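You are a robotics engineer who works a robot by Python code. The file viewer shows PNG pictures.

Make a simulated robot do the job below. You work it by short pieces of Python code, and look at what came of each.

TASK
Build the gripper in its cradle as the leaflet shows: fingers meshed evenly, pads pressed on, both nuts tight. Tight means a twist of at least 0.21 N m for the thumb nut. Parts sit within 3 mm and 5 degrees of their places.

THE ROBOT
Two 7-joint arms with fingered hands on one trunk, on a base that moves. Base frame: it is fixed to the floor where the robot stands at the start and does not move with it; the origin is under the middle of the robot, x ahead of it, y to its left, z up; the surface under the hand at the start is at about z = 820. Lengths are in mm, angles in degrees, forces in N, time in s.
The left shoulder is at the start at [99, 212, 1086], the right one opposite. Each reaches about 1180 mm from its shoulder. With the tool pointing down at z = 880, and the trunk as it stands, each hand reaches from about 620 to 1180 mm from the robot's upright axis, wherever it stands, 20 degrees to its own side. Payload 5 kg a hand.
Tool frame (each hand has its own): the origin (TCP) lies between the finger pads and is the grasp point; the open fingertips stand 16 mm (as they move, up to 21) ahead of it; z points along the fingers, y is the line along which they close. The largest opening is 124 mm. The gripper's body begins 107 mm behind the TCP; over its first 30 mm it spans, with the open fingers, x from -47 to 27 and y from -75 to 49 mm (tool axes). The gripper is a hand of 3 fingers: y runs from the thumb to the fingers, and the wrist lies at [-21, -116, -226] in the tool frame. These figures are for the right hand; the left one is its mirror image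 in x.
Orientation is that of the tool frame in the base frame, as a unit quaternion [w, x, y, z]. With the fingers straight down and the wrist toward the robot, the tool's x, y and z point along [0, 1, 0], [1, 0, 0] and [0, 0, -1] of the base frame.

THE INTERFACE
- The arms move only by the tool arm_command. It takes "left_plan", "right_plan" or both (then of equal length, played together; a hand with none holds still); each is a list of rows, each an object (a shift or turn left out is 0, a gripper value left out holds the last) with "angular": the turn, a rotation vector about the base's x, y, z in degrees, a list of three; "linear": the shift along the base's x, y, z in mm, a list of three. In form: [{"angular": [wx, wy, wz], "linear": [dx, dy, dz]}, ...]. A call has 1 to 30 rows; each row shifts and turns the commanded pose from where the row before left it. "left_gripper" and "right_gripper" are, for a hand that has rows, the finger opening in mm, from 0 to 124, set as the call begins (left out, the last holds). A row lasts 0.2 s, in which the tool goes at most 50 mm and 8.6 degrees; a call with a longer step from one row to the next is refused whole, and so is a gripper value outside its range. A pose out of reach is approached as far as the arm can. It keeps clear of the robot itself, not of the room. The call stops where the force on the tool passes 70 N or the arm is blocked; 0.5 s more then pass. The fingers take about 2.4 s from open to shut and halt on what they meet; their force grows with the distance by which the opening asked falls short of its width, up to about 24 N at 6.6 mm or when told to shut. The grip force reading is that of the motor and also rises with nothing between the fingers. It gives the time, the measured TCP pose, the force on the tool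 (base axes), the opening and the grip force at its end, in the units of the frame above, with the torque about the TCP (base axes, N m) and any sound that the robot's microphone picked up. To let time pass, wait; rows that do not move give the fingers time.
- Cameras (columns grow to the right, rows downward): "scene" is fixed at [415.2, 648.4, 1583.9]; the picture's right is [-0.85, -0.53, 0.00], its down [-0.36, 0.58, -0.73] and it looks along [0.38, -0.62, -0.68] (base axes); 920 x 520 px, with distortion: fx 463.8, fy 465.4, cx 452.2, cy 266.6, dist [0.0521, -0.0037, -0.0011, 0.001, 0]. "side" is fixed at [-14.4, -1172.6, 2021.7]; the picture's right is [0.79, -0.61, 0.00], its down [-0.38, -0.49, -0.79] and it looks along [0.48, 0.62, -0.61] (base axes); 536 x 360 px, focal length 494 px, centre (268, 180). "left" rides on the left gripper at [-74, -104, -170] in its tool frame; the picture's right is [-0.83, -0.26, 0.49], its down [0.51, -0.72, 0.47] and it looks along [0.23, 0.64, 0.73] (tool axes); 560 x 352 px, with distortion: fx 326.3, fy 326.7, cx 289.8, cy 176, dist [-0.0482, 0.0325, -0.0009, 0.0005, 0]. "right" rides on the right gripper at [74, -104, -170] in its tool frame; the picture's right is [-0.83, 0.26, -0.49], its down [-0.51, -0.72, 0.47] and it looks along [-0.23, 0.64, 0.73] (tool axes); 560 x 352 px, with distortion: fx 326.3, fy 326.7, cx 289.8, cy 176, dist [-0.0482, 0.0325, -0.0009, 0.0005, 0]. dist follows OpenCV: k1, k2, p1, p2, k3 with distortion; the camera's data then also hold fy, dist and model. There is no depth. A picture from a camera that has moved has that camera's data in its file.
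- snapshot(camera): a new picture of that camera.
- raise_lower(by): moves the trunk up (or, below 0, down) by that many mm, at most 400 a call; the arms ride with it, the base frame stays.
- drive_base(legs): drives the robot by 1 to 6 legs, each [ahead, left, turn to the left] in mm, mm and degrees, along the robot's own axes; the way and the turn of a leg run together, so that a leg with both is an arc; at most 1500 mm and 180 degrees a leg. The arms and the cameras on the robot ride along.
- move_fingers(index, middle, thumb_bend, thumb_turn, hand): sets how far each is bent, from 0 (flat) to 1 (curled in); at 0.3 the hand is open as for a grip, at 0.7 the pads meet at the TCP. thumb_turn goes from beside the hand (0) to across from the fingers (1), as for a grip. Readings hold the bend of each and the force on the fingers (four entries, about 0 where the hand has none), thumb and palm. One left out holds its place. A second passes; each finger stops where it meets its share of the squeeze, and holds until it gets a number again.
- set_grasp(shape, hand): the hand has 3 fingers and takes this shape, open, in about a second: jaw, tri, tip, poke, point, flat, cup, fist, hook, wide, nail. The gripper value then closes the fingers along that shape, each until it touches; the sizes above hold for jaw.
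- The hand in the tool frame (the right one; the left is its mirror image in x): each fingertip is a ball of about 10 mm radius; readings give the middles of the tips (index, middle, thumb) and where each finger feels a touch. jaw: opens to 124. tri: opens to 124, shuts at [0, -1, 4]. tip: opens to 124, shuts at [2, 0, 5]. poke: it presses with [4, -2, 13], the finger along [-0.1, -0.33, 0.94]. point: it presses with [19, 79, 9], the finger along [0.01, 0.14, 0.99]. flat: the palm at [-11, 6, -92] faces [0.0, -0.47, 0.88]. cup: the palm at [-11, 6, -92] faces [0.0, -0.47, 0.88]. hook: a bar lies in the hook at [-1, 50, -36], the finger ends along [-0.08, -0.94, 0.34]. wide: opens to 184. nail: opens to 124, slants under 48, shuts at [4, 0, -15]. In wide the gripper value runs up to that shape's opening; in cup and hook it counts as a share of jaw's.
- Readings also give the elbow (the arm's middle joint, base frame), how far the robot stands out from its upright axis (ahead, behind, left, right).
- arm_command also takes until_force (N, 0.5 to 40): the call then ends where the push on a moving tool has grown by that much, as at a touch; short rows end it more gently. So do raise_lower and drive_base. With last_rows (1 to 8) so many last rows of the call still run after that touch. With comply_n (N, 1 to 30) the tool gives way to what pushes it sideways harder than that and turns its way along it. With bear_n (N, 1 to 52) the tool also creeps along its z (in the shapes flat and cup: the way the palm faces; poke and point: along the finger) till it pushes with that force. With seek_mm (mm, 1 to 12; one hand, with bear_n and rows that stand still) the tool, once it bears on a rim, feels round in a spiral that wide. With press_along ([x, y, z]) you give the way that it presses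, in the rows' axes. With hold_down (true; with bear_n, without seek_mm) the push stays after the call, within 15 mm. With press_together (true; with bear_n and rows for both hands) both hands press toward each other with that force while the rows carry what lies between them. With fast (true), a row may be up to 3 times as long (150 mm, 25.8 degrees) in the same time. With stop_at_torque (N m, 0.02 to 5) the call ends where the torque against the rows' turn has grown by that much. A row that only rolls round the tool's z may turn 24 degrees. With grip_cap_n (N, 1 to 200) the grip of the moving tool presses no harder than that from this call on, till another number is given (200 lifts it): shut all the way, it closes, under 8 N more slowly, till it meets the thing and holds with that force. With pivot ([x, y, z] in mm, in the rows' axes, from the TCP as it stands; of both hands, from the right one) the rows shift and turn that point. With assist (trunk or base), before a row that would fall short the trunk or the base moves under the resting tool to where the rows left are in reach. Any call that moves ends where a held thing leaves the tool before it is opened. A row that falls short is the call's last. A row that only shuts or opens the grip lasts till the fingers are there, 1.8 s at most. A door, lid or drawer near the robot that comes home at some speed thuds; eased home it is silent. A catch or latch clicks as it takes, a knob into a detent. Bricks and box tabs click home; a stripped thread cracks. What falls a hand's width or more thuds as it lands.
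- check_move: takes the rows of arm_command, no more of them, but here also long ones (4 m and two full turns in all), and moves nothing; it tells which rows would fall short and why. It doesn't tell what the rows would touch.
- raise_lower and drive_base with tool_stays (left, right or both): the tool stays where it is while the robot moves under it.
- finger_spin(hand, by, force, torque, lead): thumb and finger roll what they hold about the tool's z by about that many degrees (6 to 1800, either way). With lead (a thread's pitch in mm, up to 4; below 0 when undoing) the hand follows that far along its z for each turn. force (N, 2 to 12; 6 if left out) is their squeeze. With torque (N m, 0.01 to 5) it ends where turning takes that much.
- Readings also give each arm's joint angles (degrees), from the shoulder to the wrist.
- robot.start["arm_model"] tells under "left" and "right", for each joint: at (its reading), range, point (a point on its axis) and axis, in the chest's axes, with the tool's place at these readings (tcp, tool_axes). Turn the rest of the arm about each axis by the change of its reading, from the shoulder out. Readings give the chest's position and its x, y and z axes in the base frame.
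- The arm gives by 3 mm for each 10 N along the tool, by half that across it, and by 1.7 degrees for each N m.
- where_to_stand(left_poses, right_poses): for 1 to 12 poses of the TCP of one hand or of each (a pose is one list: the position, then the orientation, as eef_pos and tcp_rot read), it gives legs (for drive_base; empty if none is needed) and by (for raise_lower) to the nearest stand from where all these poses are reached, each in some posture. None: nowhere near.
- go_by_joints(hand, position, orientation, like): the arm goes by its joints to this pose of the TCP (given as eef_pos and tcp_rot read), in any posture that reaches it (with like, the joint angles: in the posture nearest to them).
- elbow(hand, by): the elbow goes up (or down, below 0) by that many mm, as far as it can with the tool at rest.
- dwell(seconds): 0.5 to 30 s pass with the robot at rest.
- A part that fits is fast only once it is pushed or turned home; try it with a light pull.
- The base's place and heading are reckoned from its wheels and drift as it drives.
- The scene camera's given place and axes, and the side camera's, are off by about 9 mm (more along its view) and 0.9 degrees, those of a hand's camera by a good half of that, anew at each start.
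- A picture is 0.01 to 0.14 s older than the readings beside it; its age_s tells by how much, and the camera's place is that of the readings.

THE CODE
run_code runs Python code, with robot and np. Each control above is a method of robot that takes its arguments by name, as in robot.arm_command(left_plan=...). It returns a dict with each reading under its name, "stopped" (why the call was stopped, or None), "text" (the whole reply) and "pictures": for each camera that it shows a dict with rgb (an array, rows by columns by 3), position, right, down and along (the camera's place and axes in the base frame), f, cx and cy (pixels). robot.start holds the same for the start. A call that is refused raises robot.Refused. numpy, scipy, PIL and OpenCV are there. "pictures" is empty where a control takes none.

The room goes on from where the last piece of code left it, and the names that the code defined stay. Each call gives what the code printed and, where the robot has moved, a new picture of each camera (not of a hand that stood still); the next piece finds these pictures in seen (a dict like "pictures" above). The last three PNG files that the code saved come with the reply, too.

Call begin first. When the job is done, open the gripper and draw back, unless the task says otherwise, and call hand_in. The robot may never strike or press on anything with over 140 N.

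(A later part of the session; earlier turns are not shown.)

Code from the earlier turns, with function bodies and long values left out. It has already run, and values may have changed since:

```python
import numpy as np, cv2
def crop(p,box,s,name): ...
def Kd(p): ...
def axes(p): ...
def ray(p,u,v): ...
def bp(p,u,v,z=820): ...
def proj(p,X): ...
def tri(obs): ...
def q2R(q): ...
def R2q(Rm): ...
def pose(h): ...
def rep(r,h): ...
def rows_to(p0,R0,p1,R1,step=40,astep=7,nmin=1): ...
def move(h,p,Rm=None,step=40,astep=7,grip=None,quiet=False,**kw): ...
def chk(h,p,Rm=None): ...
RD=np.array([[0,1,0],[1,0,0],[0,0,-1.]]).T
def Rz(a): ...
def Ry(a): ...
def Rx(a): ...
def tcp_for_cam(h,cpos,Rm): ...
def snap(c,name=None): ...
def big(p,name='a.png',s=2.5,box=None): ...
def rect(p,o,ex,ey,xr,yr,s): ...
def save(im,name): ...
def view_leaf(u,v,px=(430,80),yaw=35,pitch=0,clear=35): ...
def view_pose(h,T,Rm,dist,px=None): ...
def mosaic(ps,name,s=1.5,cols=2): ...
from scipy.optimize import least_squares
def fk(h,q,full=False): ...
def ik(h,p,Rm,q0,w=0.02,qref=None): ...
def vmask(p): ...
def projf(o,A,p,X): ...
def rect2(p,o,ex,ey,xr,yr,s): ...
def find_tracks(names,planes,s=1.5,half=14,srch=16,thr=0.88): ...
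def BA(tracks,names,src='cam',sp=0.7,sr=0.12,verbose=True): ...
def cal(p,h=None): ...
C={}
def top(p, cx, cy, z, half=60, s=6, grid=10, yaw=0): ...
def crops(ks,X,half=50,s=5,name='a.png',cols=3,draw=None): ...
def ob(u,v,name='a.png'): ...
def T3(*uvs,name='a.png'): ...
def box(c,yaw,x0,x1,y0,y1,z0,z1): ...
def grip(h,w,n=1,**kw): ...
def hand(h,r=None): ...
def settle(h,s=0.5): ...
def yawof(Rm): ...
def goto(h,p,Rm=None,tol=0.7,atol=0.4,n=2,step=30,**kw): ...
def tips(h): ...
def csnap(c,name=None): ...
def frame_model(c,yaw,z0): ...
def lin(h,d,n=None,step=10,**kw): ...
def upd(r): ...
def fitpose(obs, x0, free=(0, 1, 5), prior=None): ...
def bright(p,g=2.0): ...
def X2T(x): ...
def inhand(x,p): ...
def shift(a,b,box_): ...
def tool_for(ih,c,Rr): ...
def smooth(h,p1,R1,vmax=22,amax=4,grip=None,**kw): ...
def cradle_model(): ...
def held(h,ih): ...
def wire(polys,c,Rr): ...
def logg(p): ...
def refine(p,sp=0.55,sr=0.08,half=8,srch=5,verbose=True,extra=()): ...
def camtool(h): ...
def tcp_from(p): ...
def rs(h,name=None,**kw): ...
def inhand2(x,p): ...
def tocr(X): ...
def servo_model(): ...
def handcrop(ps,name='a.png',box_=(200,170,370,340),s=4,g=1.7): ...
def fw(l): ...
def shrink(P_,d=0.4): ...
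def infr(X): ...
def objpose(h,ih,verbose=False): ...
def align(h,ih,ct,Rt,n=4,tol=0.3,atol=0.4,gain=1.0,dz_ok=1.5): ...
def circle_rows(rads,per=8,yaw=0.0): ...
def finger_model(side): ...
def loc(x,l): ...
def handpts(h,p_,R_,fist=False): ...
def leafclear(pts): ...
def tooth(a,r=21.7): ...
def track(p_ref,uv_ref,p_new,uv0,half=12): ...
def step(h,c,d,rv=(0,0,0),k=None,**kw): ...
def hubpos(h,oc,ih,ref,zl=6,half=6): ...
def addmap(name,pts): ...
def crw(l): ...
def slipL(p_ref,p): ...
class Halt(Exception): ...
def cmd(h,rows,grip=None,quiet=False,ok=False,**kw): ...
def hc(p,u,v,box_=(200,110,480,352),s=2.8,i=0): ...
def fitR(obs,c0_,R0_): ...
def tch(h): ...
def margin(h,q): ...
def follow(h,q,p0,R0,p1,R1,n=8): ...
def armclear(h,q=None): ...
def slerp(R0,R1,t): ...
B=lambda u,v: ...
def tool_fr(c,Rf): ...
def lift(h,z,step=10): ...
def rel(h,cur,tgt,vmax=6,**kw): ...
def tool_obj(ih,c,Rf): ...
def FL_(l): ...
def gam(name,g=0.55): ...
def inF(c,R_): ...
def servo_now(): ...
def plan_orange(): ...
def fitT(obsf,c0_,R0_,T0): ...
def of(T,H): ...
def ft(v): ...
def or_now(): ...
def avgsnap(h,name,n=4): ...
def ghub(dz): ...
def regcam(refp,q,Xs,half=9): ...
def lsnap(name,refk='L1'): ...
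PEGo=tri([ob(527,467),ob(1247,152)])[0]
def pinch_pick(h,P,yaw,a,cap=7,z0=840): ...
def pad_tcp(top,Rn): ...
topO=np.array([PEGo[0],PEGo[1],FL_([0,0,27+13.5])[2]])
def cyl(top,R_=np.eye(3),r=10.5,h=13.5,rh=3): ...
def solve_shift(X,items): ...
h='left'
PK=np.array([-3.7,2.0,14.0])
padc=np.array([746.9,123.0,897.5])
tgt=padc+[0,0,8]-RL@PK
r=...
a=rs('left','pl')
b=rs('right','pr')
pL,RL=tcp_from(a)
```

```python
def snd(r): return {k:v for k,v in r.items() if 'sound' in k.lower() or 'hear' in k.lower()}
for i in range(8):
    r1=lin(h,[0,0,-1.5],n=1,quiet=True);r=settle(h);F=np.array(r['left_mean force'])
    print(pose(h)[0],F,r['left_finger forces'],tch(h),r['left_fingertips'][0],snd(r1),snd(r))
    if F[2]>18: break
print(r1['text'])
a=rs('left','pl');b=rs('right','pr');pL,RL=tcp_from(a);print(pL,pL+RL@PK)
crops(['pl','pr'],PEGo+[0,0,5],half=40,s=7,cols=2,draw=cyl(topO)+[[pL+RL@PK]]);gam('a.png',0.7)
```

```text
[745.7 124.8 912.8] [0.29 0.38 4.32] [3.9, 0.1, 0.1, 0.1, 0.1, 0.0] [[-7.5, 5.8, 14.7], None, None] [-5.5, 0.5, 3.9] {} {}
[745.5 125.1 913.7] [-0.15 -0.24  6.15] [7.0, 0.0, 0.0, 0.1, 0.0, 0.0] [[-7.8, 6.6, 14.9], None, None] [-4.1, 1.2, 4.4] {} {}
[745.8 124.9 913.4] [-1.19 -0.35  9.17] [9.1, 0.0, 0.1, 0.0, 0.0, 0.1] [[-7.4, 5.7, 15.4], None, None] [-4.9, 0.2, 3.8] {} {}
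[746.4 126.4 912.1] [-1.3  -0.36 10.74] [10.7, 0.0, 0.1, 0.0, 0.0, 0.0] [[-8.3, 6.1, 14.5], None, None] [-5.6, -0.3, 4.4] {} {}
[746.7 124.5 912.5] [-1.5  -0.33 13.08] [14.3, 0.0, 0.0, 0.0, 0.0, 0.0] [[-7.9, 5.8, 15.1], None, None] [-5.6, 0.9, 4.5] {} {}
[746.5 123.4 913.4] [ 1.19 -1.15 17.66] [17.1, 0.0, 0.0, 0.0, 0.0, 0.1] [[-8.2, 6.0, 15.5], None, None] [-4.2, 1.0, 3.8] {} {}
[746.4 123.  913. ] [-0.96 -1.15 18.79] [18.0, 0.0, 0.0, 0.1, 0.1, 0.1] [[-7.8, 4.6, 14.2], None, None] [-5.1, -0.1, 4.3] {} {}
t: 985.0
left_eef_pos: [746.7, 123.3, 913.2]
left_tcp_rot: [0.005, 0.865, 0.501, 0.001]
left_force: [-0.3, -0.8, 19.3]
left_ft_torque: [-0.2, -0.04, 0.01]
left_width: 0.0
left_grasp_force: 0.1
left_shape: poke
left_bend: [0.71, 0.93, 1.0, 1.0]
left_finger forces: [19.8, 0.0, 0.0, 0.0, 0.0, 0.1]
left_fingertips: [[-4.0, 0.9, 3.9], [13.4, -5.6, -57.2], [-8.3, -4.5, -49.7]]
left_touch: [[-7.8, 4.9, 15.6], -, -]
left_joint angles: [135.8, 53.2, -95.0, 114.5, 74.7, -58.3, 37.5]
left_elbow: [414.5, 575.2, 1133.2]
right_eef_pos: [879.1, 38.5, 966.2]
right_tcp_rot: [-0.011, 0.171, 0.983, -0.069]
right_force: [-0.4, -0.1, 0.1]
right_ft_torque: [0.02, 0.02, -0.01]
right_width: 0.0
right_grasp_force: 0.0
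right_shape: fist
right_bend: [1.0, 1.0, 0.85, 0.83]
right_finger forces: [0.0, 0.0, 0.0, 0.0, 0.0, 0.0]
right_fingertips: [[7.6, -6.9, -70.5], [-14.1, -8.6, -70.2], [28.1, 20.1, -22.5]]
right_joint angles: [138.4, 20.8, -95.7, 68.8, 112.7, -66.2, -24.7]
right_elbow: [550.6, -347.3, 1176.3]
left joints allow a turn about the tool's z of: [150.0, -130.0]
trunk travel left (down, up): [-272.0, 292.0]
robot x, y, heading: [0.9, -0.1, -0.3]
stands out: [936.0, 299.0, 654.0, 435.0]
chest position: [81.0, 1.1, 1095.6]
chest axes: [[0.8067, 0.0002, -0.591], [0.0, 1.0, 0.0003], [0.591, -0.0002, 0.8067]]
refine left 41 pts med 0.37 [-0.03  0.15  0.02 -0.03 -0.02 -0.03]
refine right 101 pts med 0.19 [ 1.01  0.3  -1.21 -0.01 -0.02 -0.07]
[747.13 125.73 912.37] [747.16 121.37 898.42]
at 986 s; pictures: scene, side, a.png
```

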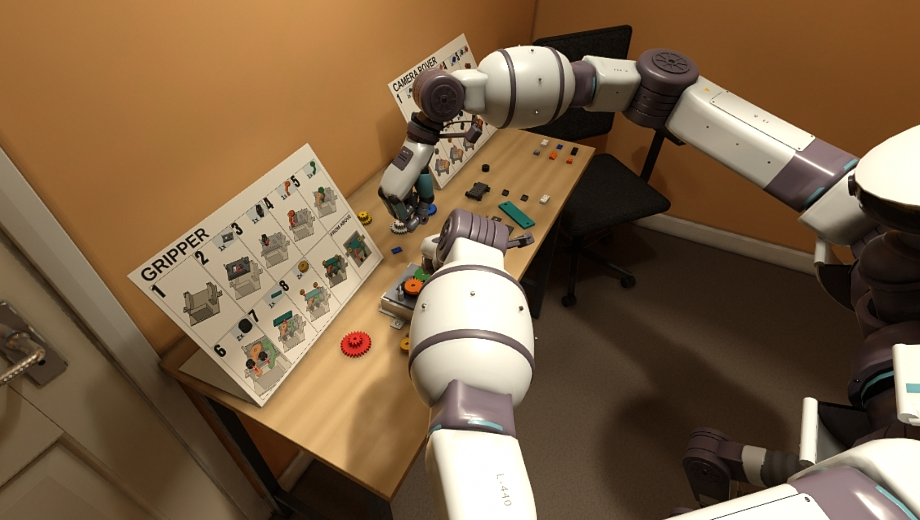

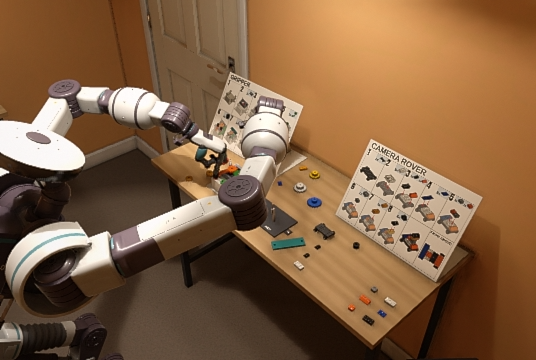

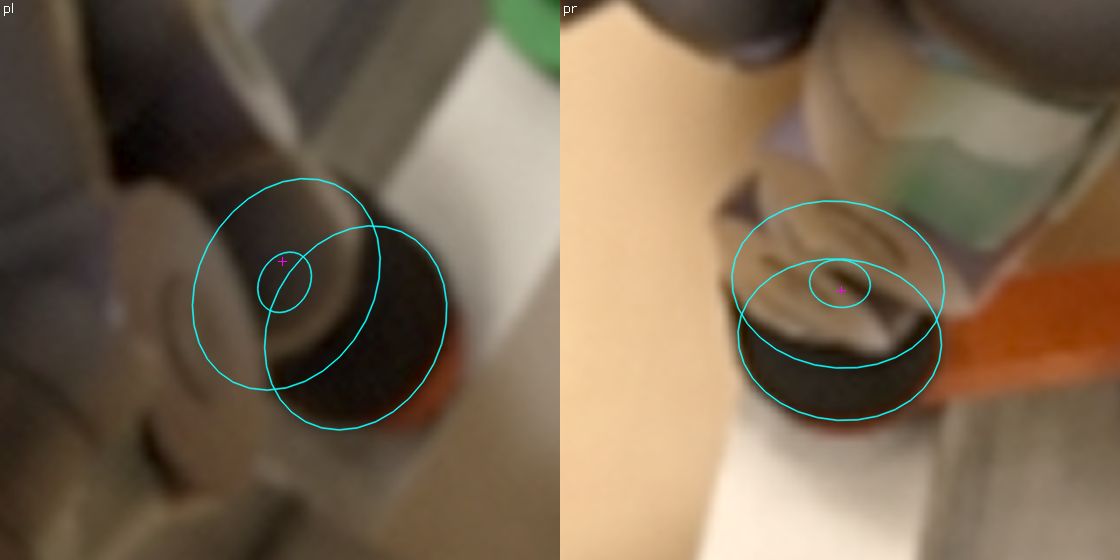

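```python
C['pr_load']=b
crops(['pr_load'],FL_([-40,0,25]),half=100,s=5,cols=1);gam('a.png',0.8)
```

```text
at 986 s; pictures: a.png
```

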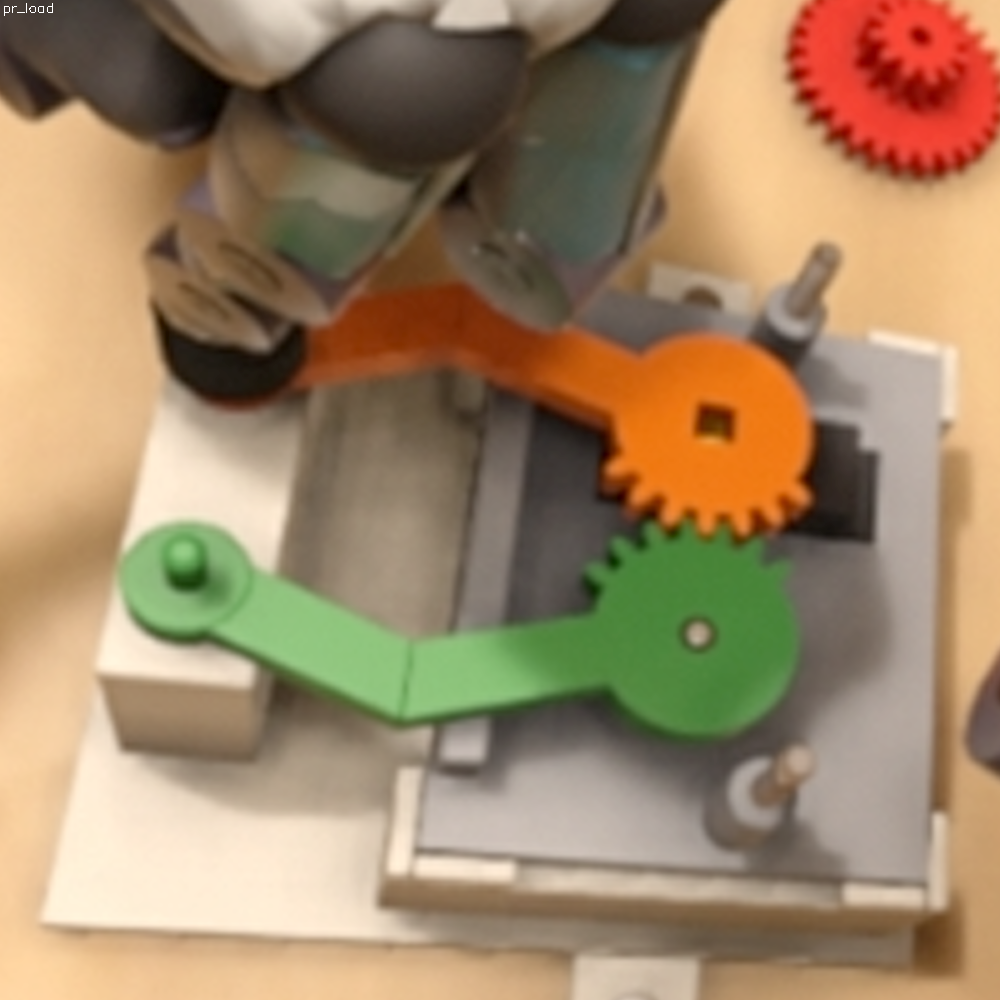

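```python
al=rs('left','pl_load')
ims=[]
for i in range(5):
    lin(h,[0,0,2.8],n=2,quiet=True);r=settle(h);F=np.array(r['left_mean force'])
    print(pose(h)[0],F,tch(h))
    C['pr_u%d'%i]=rs('right')
crops(['pr_load']+['pr_u%d'%i for i in range(5)],FL_([-40,10,25]),half=80,s=3,cols=3);gam('a.png',0.8)
```

```text
refine left 41 pts med 0.39 [ 0.29  0.32  0.42 -0.08 -0.12  0.01]
[745.8 125.1 912.3] [-0.73 -0.66 13.71] [[-8.1, 6.1, 13.9], None, None]
refine right 102 pts med 0.22 [ 0.93  0.33 -1.2  -0.01 -0.03 -0.08]
[744.6 125.  911.7] [-0.93 -0.21 10.48] [[-8.1, 6.8, 14.5], None, None]
refine right 101 pts med 0.2 [ 0.88  0.24 -1.06 -0.01 -0.03 -0.06]
[745.2 125.2 911.3] [-0.51  0.23  6.69] [[-8.0, 6.7, 13.3], None, None]
refine right 101 pts med 0.22 [-0.02  0.63 -0.47  0.07  0.01 -0.01]
[745.1 126.  913.9] [-0.21 -0.27 -0.02] [[-7.7, 6.6, 15.3], None, None]
refine right 99 pts med 0.17 [-0.2  -0.28 -0.45  0.    0.06 -0.01]
[746.2 127.  915.6] [-0.08 -0.14  0.01] None
refine right 100 pts med 0.2 [-0.16 -0.47 -0.37  0.01  0.07 -0.01]
at 993 s; pictures: scene, left, side, a.png
```

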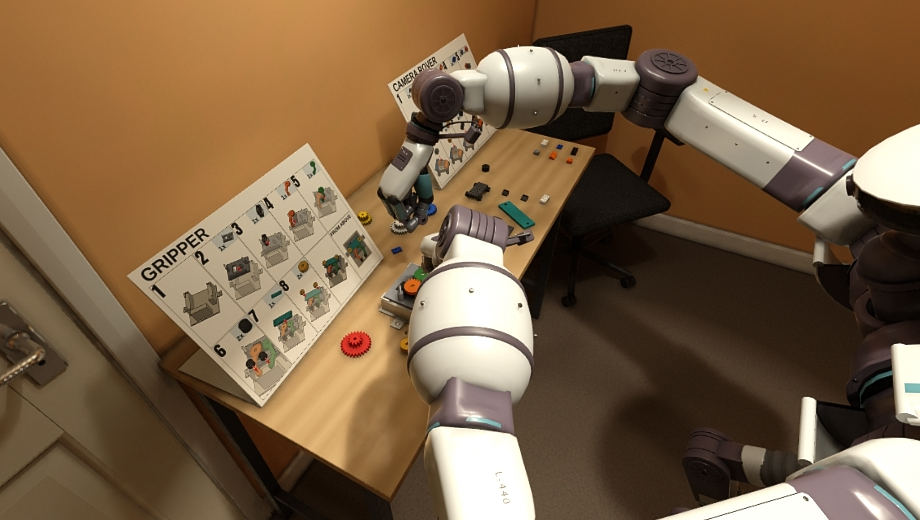

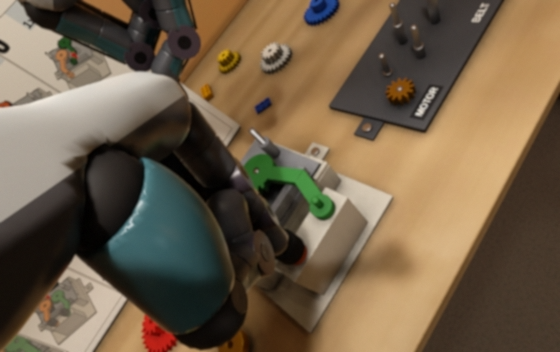

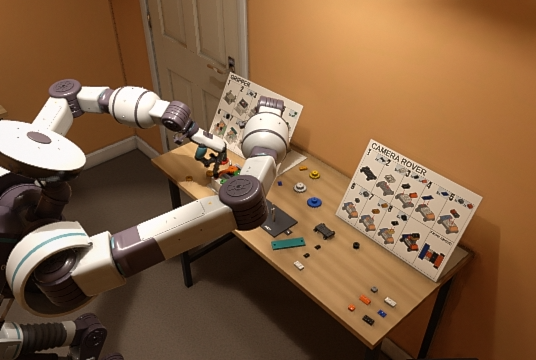

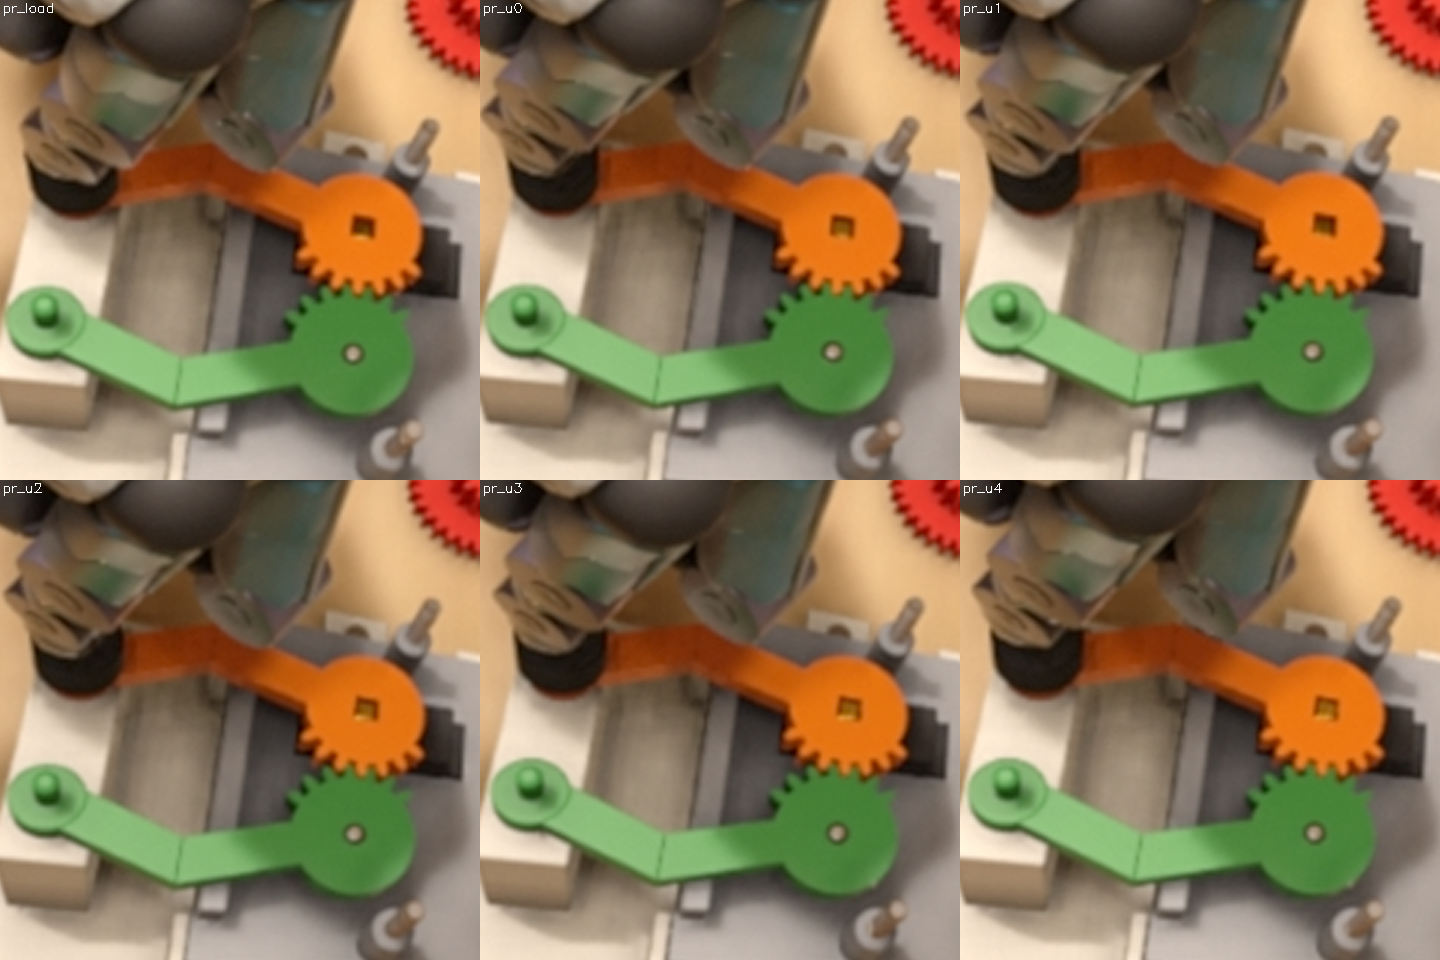

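```python
lift(h,960,step=10);settle(h)
print(list(C.keys())[-40:])
C['pr']=rs('right');C['pl']=rs('left')
crops(['pr','pl'],FL_([-45,10,25]),half=75,s=5,cols=2);gam('a.png',0.8)
crops(['pl','pr'],PEGo+[0,0,0],half=40,s=7,cols=2,name='b.png',draw=cyl(topO));gam('b.png',0.55)
```

```text
['F_11', 'F_12', 'PL1', 'PR1', 'FS_r', 'FS_l', 'SV2', 'SV3', 'SV4', 'SV5', 'SV6', 'SV7', 'SV8', 'SV9', 'SS_r', 'SS_l', 'LO_ref', 'O_l', 'O_r', 'M0', 'M1', 'M2', 'M3', 'M4', 'M5', 'L0', 'S0', 'R2', 'R3', 'R1r', 'R2r', 'pl', 'pr', 'pr_load', 'pl_load', 'pr_u0', 'pr_u1', 'pr_u2', 'pr_u3', 'pr_u4']
refine right 99 pts med 0.19 [-0.2  -0.37 -0.39  0.02  0.06 -0.01]
refine left 40 pts med 0.32 [-0.51  0.34  0.29  0.01 -0.02  0.04]
at 994 s; pictures: scene, left, side, a.png, b.png
```

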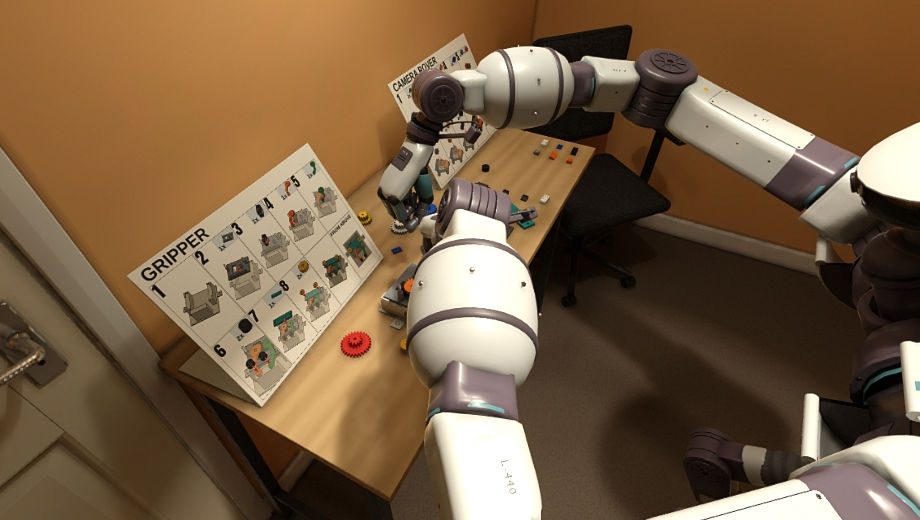

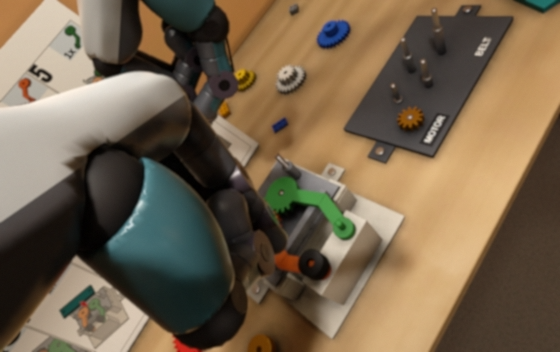

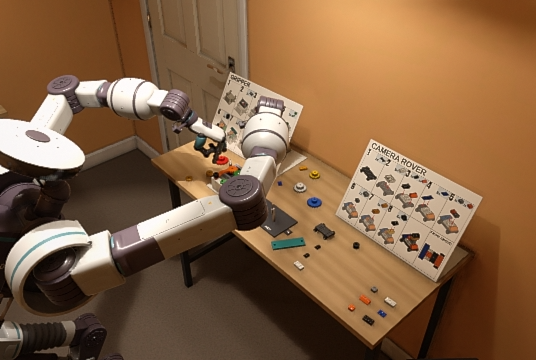

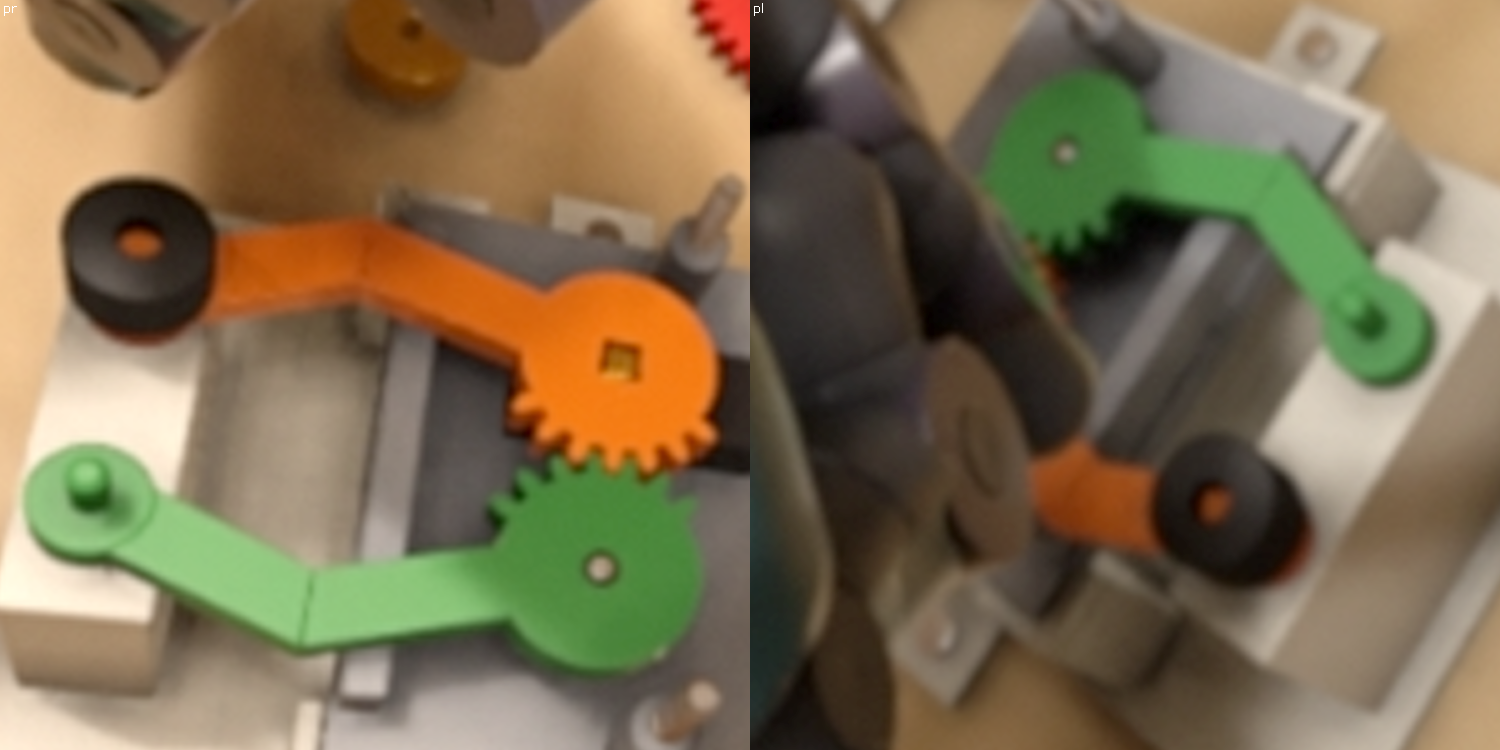

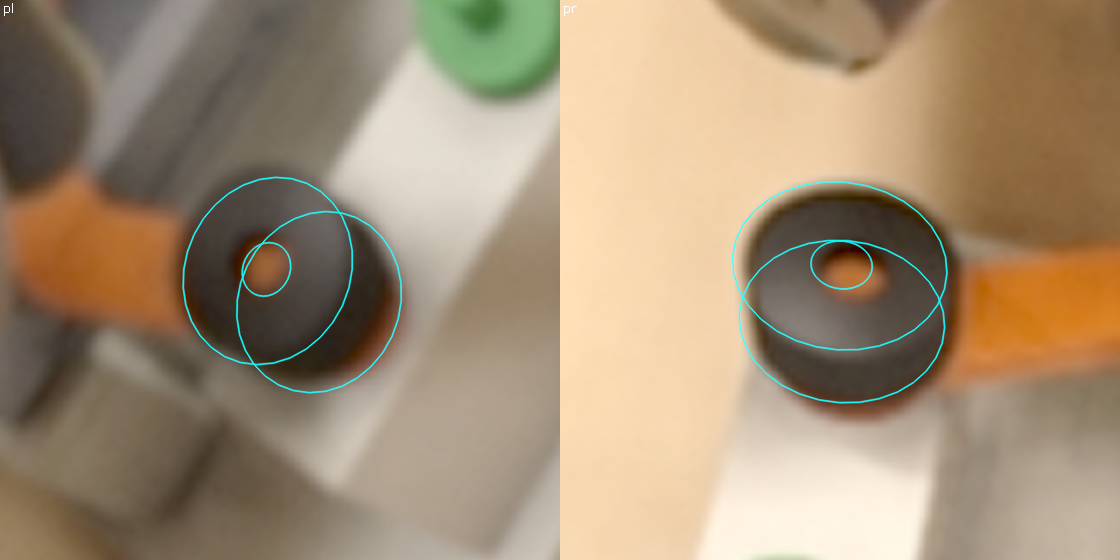

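```python
def fit_pad(pics,top0,fix=None,thr=None,show=True,name='b.png'):
    # fit silhouette of a dark cylinder: sample radial edges around predicted hull
    from scipy.spatial import ConvexHull
    from scipy.ndimage import map_coordinates
    def hull(p,v):
        an=np.linspace(0,2*np.pi,72,endpoint=False)
        P=np.array([[v[0]+v[3]*np.cos(t),v[1]+v[3]*np.sin(t),v[2]-z] for z in (0,v[4]) for t in an])
        u=proj(p,P);H=ConvexHull(u);return u[H.vertices],H.equations
    v=np.array([*top0,10.2,13.0])
    for it in range(3):
        E=[]
        for p in pics:
            g=p['rgb'].astype(float).max(2)
            u,eq=hull(p,v);c=u.mean(0);pts=[]
            for t in np.linspace(0,2*np.pi,60,endpoint=False):
                d=np.array([np.cos(t),np.sin(t)])
                den=eq[:,:2]@d;rr=np.min(np.where(den>1e-6,-(eq[:,:2]@c+eq[:,2])/np.maximum(den,1e-6),1e9))
                s=np.linspace(rr-4,rr+4,33);q=c+s[:,None]*d
                val=map_coordinates(g,[q[:,1],q[:,0]],order=3)
                gr=np.gradient(val);k=np.argmax(gr)
                if 1<k<31 and val[min(k+8,32)]-val[max(k-8,0)]>25: pts.append(q[k])
            E.append(np.array(pts))
        def f(x):
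            o=[]
            for p,e in zip(pics,E):
                u,eq=hull(p,x);o.append(np.max(e@eq[:,:2].T+eq[:,2],axis=1))
            if fix: o.append(np.array([(x[3]-fix[0])*20,(x[4]-fix[1])*20]))
            return np.concatenate(o)
        s=least_squares(f,v,loss='soft_l1',f_scale=0.3,diff_step=1e-5);v=s.x
    print('pad fit',v,'res',np.median(np.abs(s.fun)),[len(e) for e in E])
    if show: crops(pics,v[:3]-[0,0,5],half=30,s=8,cols=len(pics),name=name,draw=cyl(v[:3],r=v[3],h=v[4]));gam(name,0.6)
    return v
v1=fit_pad([C['pl'],C['pr']],topO+[1,-1,0])
print(infr(v1[:3]))
```

```text
pad fit [747.99 122.52 897.43  10.67  14.65] res 0.228446236218403 [58, 60]
[-82.73  19.4   40.93]
at 994 s; pictures: b.png
```

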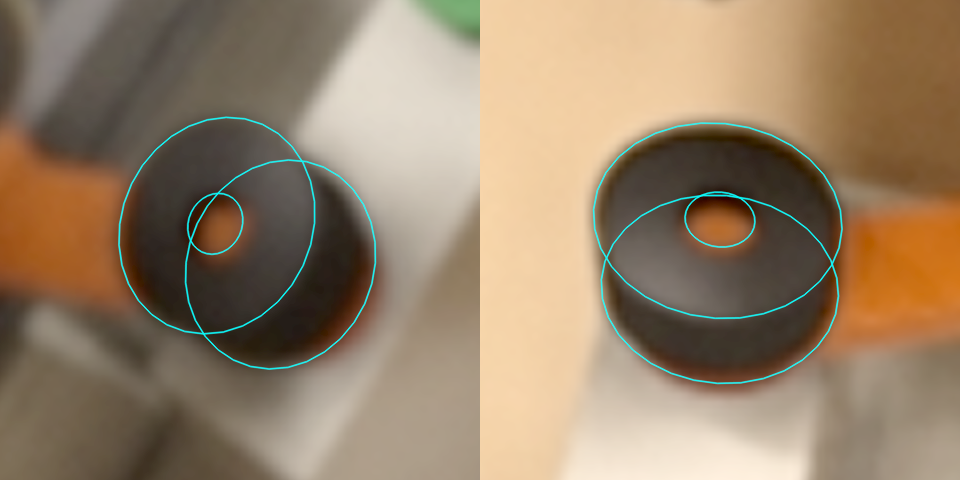

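```python
r=upd(robot.set_grasp(shape='tip',hand='left'));grip(h,28,n=6,grip_cap_n=200);settle(h);hand(h)
a=rs('left','pl');pL,RL=tcp_from(a)
pad1=v1[:3]-[0,0,0.4]
Rn=Rz(-30)@RD
pn=pad1-Rn@np.array([-0.6,-0.4,1.5])
rel(h,(pL,RL),(pn+[0,0,18],Rn),vmax=8,until_force=2);settle(h)
a=rs('left','pl');b=rs('right','pr');pL,RL=tcp_from(a);print(pL-pn)
lin(h,[*(pn-pL)[:2],-2],n=1,quiet=True)
lin(h,[0,0,(pn-pL)[2]+2],step=3,quiet=True,until_force=1.5);r=settle(h)
a=rs('left','pl');b=rs('right','pr');pL,RL=tcp_from(a);print(pL-pn,r['left_mean force']);hand(h)
crops(['pl','pr'],PEGo+[0,0,0],half=40,s=7,cols=2);gam('a.png',0.7)
```

```text
tip w 28.6 gf 0.0 tips [[-1.9, 23.3, 4.8], [13.0, -4.3, -56.6], [-0.1, -25.4, 2.8]] ff [0.1, 0.1, 0.0, 0.1, 0.1, 0.0] bend [0.6, 0.93, 0.61, 1.0] {}
refine left 42 pts med 0.36 [-0.6   0.42  0.28  0.   -0.02  0.04]
refine left 43 pts med 0.37 [ 0.07  0.09  0.22 -0.04 -0.09 -0.02]
refine right 99 pts med 0.2 [-0.18 -0.44 -0.5   0.02  0.06 -0.01]
[-0.47  0.14 18.38]
refine left 41 pts med 0.46 [ 1.42  0.01  0.04 -0.05 -0.14  0.01]
refine right 99 pts med 0.2 [-0.2  -0.42 -0.47  0.01  0.06 -0.01]
[-0.14 -0.05  0.9 ] [-0.02, 0.43, 0.04]
tip w 28.6 gf 0.0 tips [[-1.9, 23.3, 4.8], [13.0, -4.3, -56.6], [-0.1, -25.4, 2.8]] ff [0.1, 0.1, 0.0, 0.0, 0.0, 0.1] bend [0.6, 0.93, 0.61, 1.0] {}
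at 1005 s; pictures: scene, left, side, a.png
```

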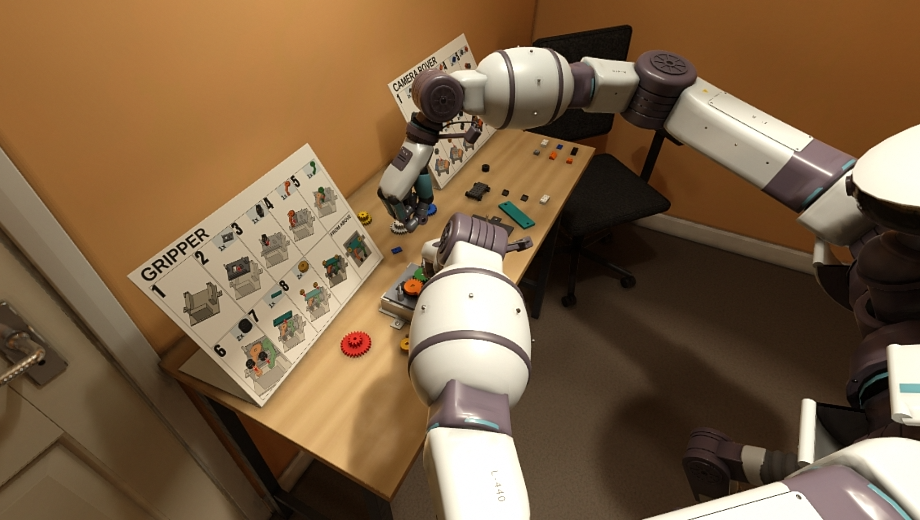

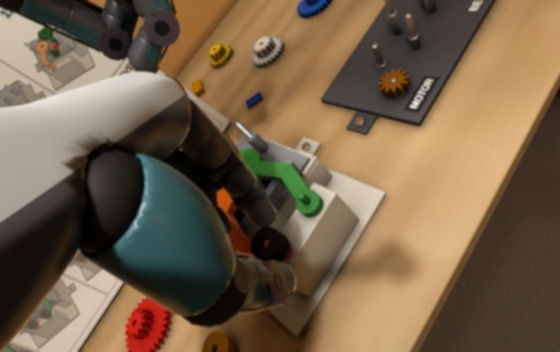

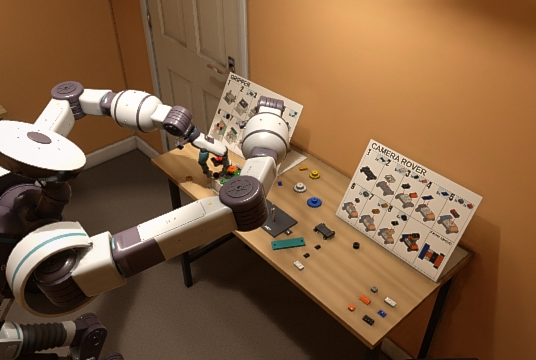

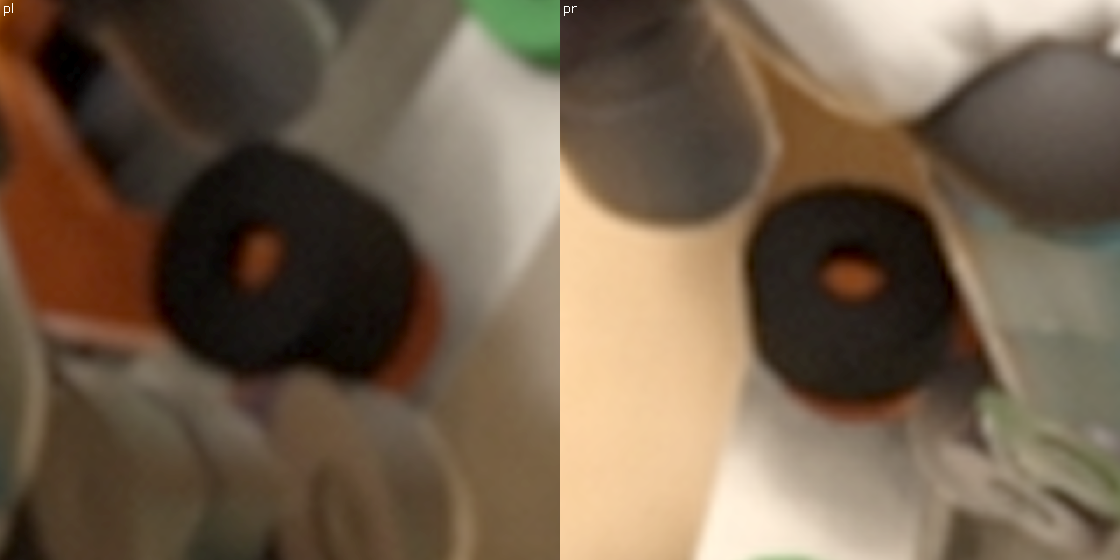

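```python
r=grip(h,0,n=5,grip_cap_n=4);r=settle(h);hand(h);print(r['left_mean force'])
C['t0']=rs('right');C['t0l']=rs('left')
for i in range(3):
    lin(h,[0,0,1.2],n=1,quiet=True,ok=True);r=settle(h);print(r['left_mean force'],tch(h))
C['t1']=rs('right');C['t1l']=rs('left')
print(tcp_from(C['t1l'])[0]-tcp_from(C['t0l'])[0])
crops(['t0','t1'],FL_([-45,10,25]),half=75,s=5,cols=2);gam('a.png',0.8)
crops(['t0l','t1l'],PEGo,half=50,s=6,cols=2,name='b.png');gam('b.png',0.7)
```

```text
tip w 18.3 gf 3.7 tips [[-1.6, 18.4, 5.1], [12.6, -4.7, -67.1], [-0.2, -19.1, 3.9]] ff [3.2, 0.1, 0.0, 0.0, 3.5, 0.0] bend [0.63, 0.98, 0.65, 1.0] {'left_touch': [[-1.0, 11.4, 5.5], None, [0.2, -10.0, 3.9]]}
[-0.3, 0.09, 0.23]
refine right 99 pts med 0.2 [-0.16 -0.36 -0.47  0.01  0.06 -0.01]
refine left 43 pts med 0.43 [ 1.34 -0.01 -0.   -0.05 -0.13  0.01]
[-0.11, 0.12, -0.3] [[-0.2, 12.0, 5.4], None, [0.2, -10.0, 3.9]]
[-0.07, -0.18, -0.49] [[-0.2, 11.6, 5.1], None, [-0.3, -10.5, 4.2]]
[-0.2, 0.06, 0.03] [[0.1, 11.9, 4.8], None, [-0.4, -9.6, 4.3]]
refine right 99 pts med 0.19 [-0.14 -0.36 -0.48  0.01  0.06 -0.01]
refine left 44 pts med 0.47 [ 0.73  0.72  0.05 -0.04 -0.1   0.01]
[ 0.19 -0.42  2.22]
at 1011 s; pictures: scene, left, side, a.png, b.png
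```

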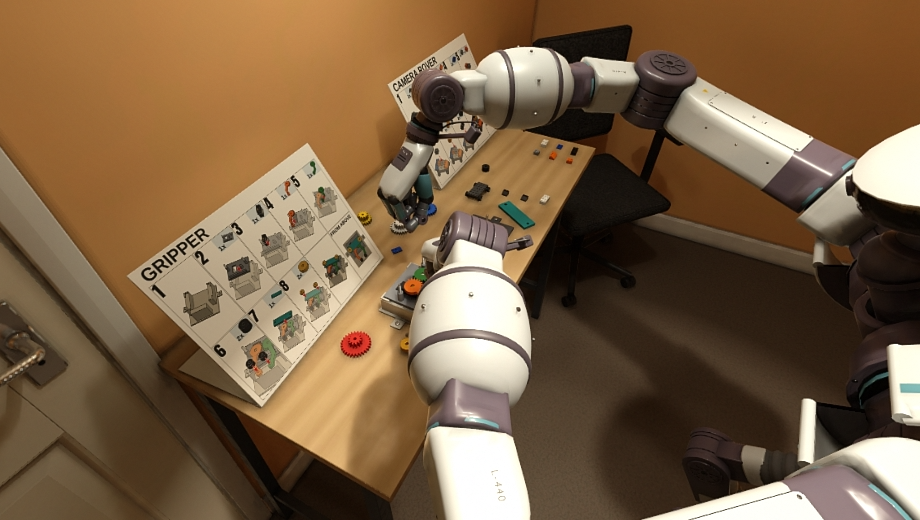

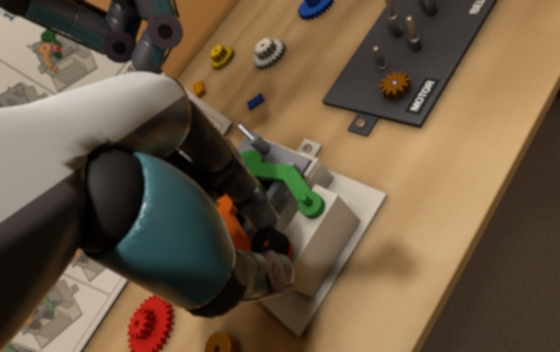

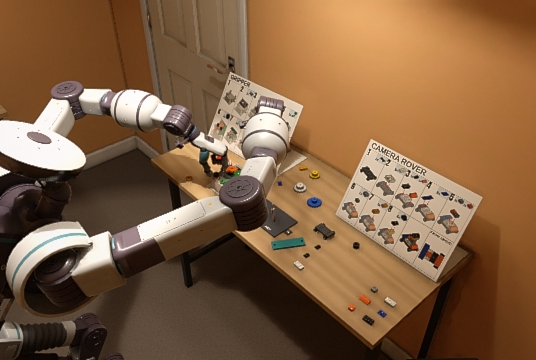

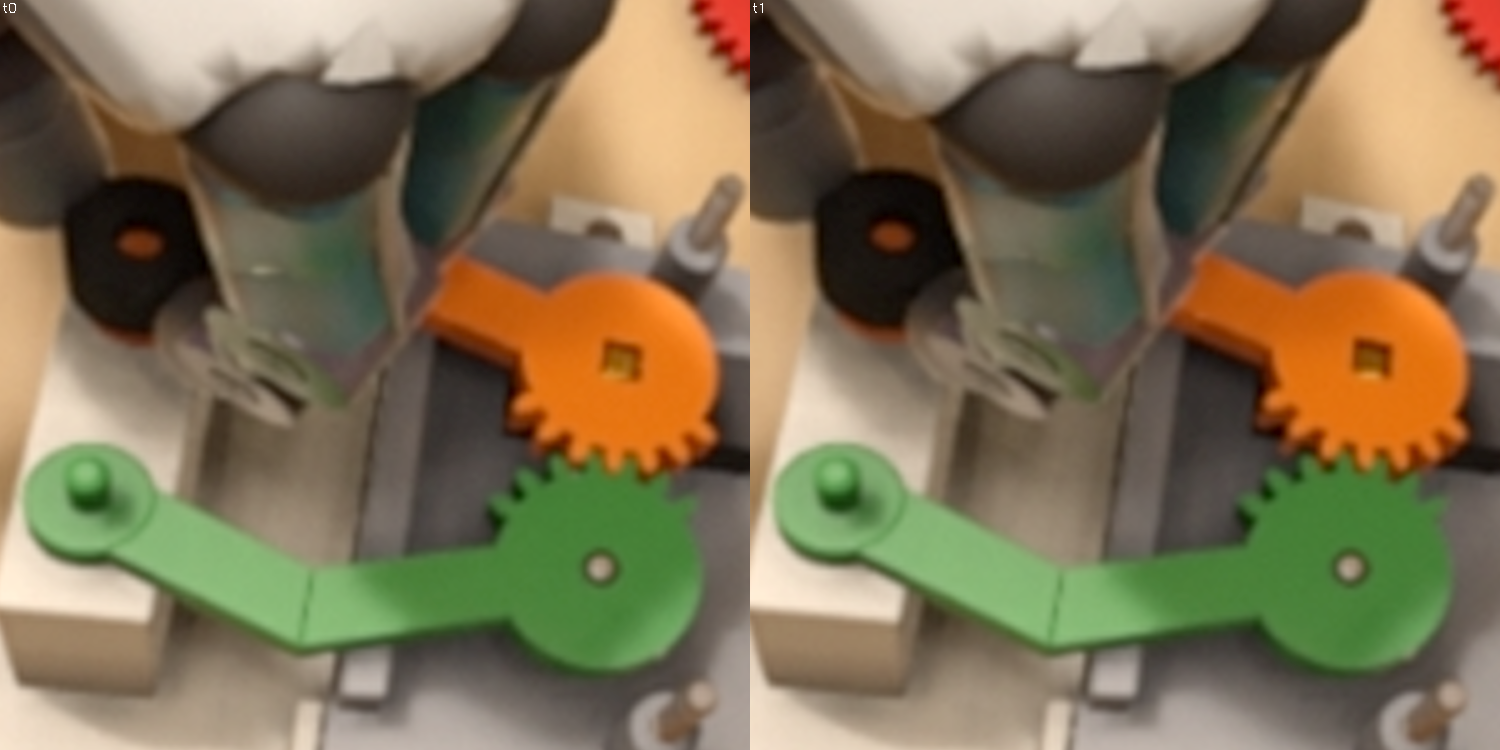

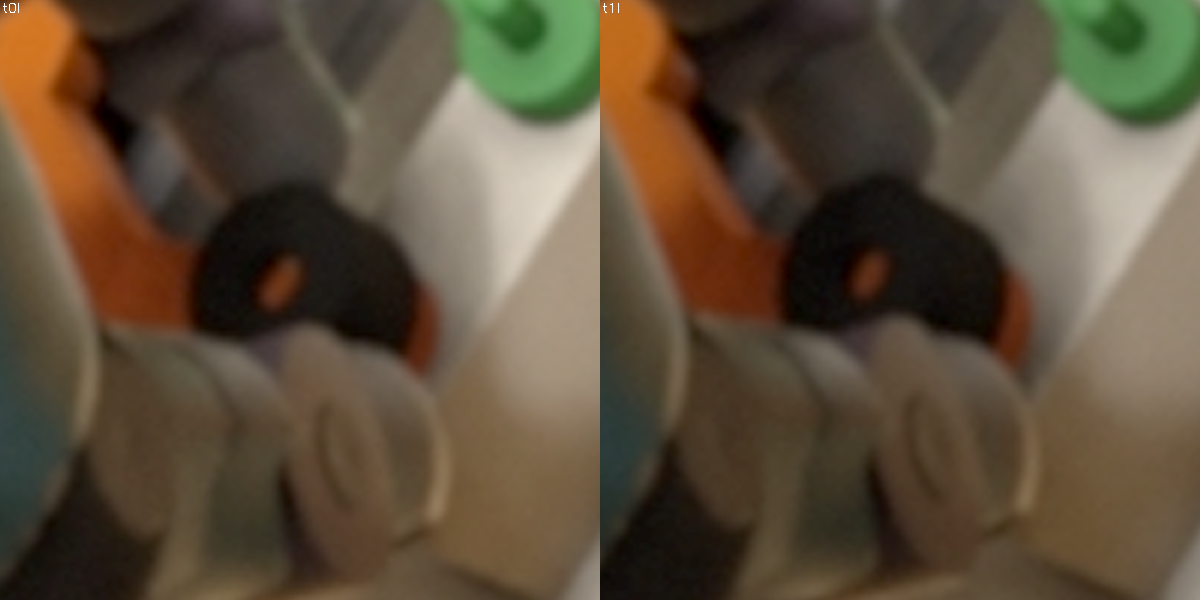

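```python
for i in range(4):
    lin(h,[0,0,-1.2],n=1,quiet=True,ok=True);r=settle(h);print(r['left_mean force'],tch(h))
    if r['left_mean force'][2]>0.8: break
r=grip(h,0,n=4,grip_cap_n=16);r=settle(h);hand(h);print(r['left_mean force'])
C['t2']=rs('right');C['t2l']=rs('left');z0=tcp_from(C['t2l'])[0]
for i in range(8):
    r1=lin(h,[0,0,-1.5],n=1,quiet=True,ok=True);r=settle(h);F=np.array(r['left_mean force'])
    print(pose(h)[0],F,r['left_finger forces'],tch(h),snd(r1),snd(r))
    if F[2]>17: break
C['t3']=rs('right');C['t3l']=rs('left')
print(tcp_from(C['t3l'])[0]-z0)
crops(['t2','t3'],FL_([-45,10,25]),half=75,s=5,cols=2);gam('a.png',0.8)
crops(['t2l','t3l'],PEGo,half=50,s=6,cols=2,name='b.png');gam('b.png',0.7)
```

```text
[-0.22, -0.14, -0.61] [[-0.5, 12.4, 5.9], None, [-0.2, -9.9, 4.5]]
[-0.41, -0.05, -0.12] [[0.3, 12.7, 4.7], None, [-0.5, -10.3, 4.2]]
[-0.32, -0.1, 0.61] [[0.2, 13.1, 5.9], None, [0.8, -10.2, 4.6]]
[0.15, -0.22, 1.83] [[-0.1, 12.0, 4.2], None, [-0.5, -9.3, 3.3]]
tip w 17.4 gf 6.8 tips [[-1.6, 18.4, 5.1], [12.5, -3.1, -71.0], [-1.3, -18.2, 4.0]] ff [6.8, 0.0, 0.0, 0.0, 7.0, 0.0] bend [0.63, 1.0, 0.65, 1.0] {'left_touch': [[1.2, 12.3, 4.5], None, [0.0, -10.5, 5.0]]}
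[0.1, -0.51, 1.64]
refine right 100 pts med 0.2 [-0.14 -0.47 -0.41  0.01  0.07 -0.01]
refine left 43 pts med 0.45 [ 0.1  -0.41 -0.5  -0.1   0.    0.01]
[746.1 121.2 898.1] [-0.31 -0.24  3.27] [14.6, 0.0, 0.0, 0.0, 15.1, 0.0] [[-0.3, 12.4, 5.3], None, [0.8, -9.9, 2.5]] {} {}
[746.4 122.3 897.4] [-1.65 -0.53  5.8 ] [14.5, 0.0, 0.0, 0.0, 16.1, 0.1] [[0.6, 12.7, 5.2], None, [0.8, -9.8, 3.0]] {} {}
[746.4 122.2 897.1] [-0.93  0.    7.26] [14.4, 0.1, 0.1, 0.0, 16.3, 0.0] [[-0.1, 10.9, 5.4], None, [1.4, -10.1, 3.3]] {} {}
[747.2 121.1 895.8] [-0.54 -1.66 10.09] [16.1, 0.1, 0.0, 0.1, 16.0, 0.0] [[-0.1, 11.9, 4.7], None, [1.0, -9.7, 1.9]] {} {}
[747.1 120.8 895.3] [-0.51 -0.27 11.86] [15.1, 0.0, 0.1, 0.0, 15.7, 0.0] [[0.2, 11.9, 4.9], None, [1.8, -10.3, 3.1]] {} {}
[746.9 120.5 895.8] [-2.17 -0.84 12.17] [14.3, 0.0, 0.1, 0.0, 15.4, 0.1] [[-0.1, 10.9, 4.3], None, [1.9, -10.2, 3.2]] {} {}
[746.6 121.1 893.8] [-1.37 -2.33 11.84] [14.5, 0.0, 0.0, 0.0, 14.7, 0.1] [[0.4, 10.5, 4.1], None, [2.0, -10.2, 3.0]] {} {}
[746.8 120.2 894. ] [-1.52 -2.95 12.14] [14.9, 0.1, 0.0, 0.0, 14.7, 0.0] [[-0.2, 10.8, 4.5], None, [2.1, -9.0, 2.4]] {} {}
refine right 101 pts med 0.19 [-0.16 -0.99 -0.23 -0.03  0.05 -0.14]
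refine left 40 pts med 0.44 [-0.33 -0.36 -0.18 -0.03 -0.04 -0.04]
[-0.78 -1.31 -5.75]
at 1024 s; pictures: scene, left, side, a.png, b.png
```

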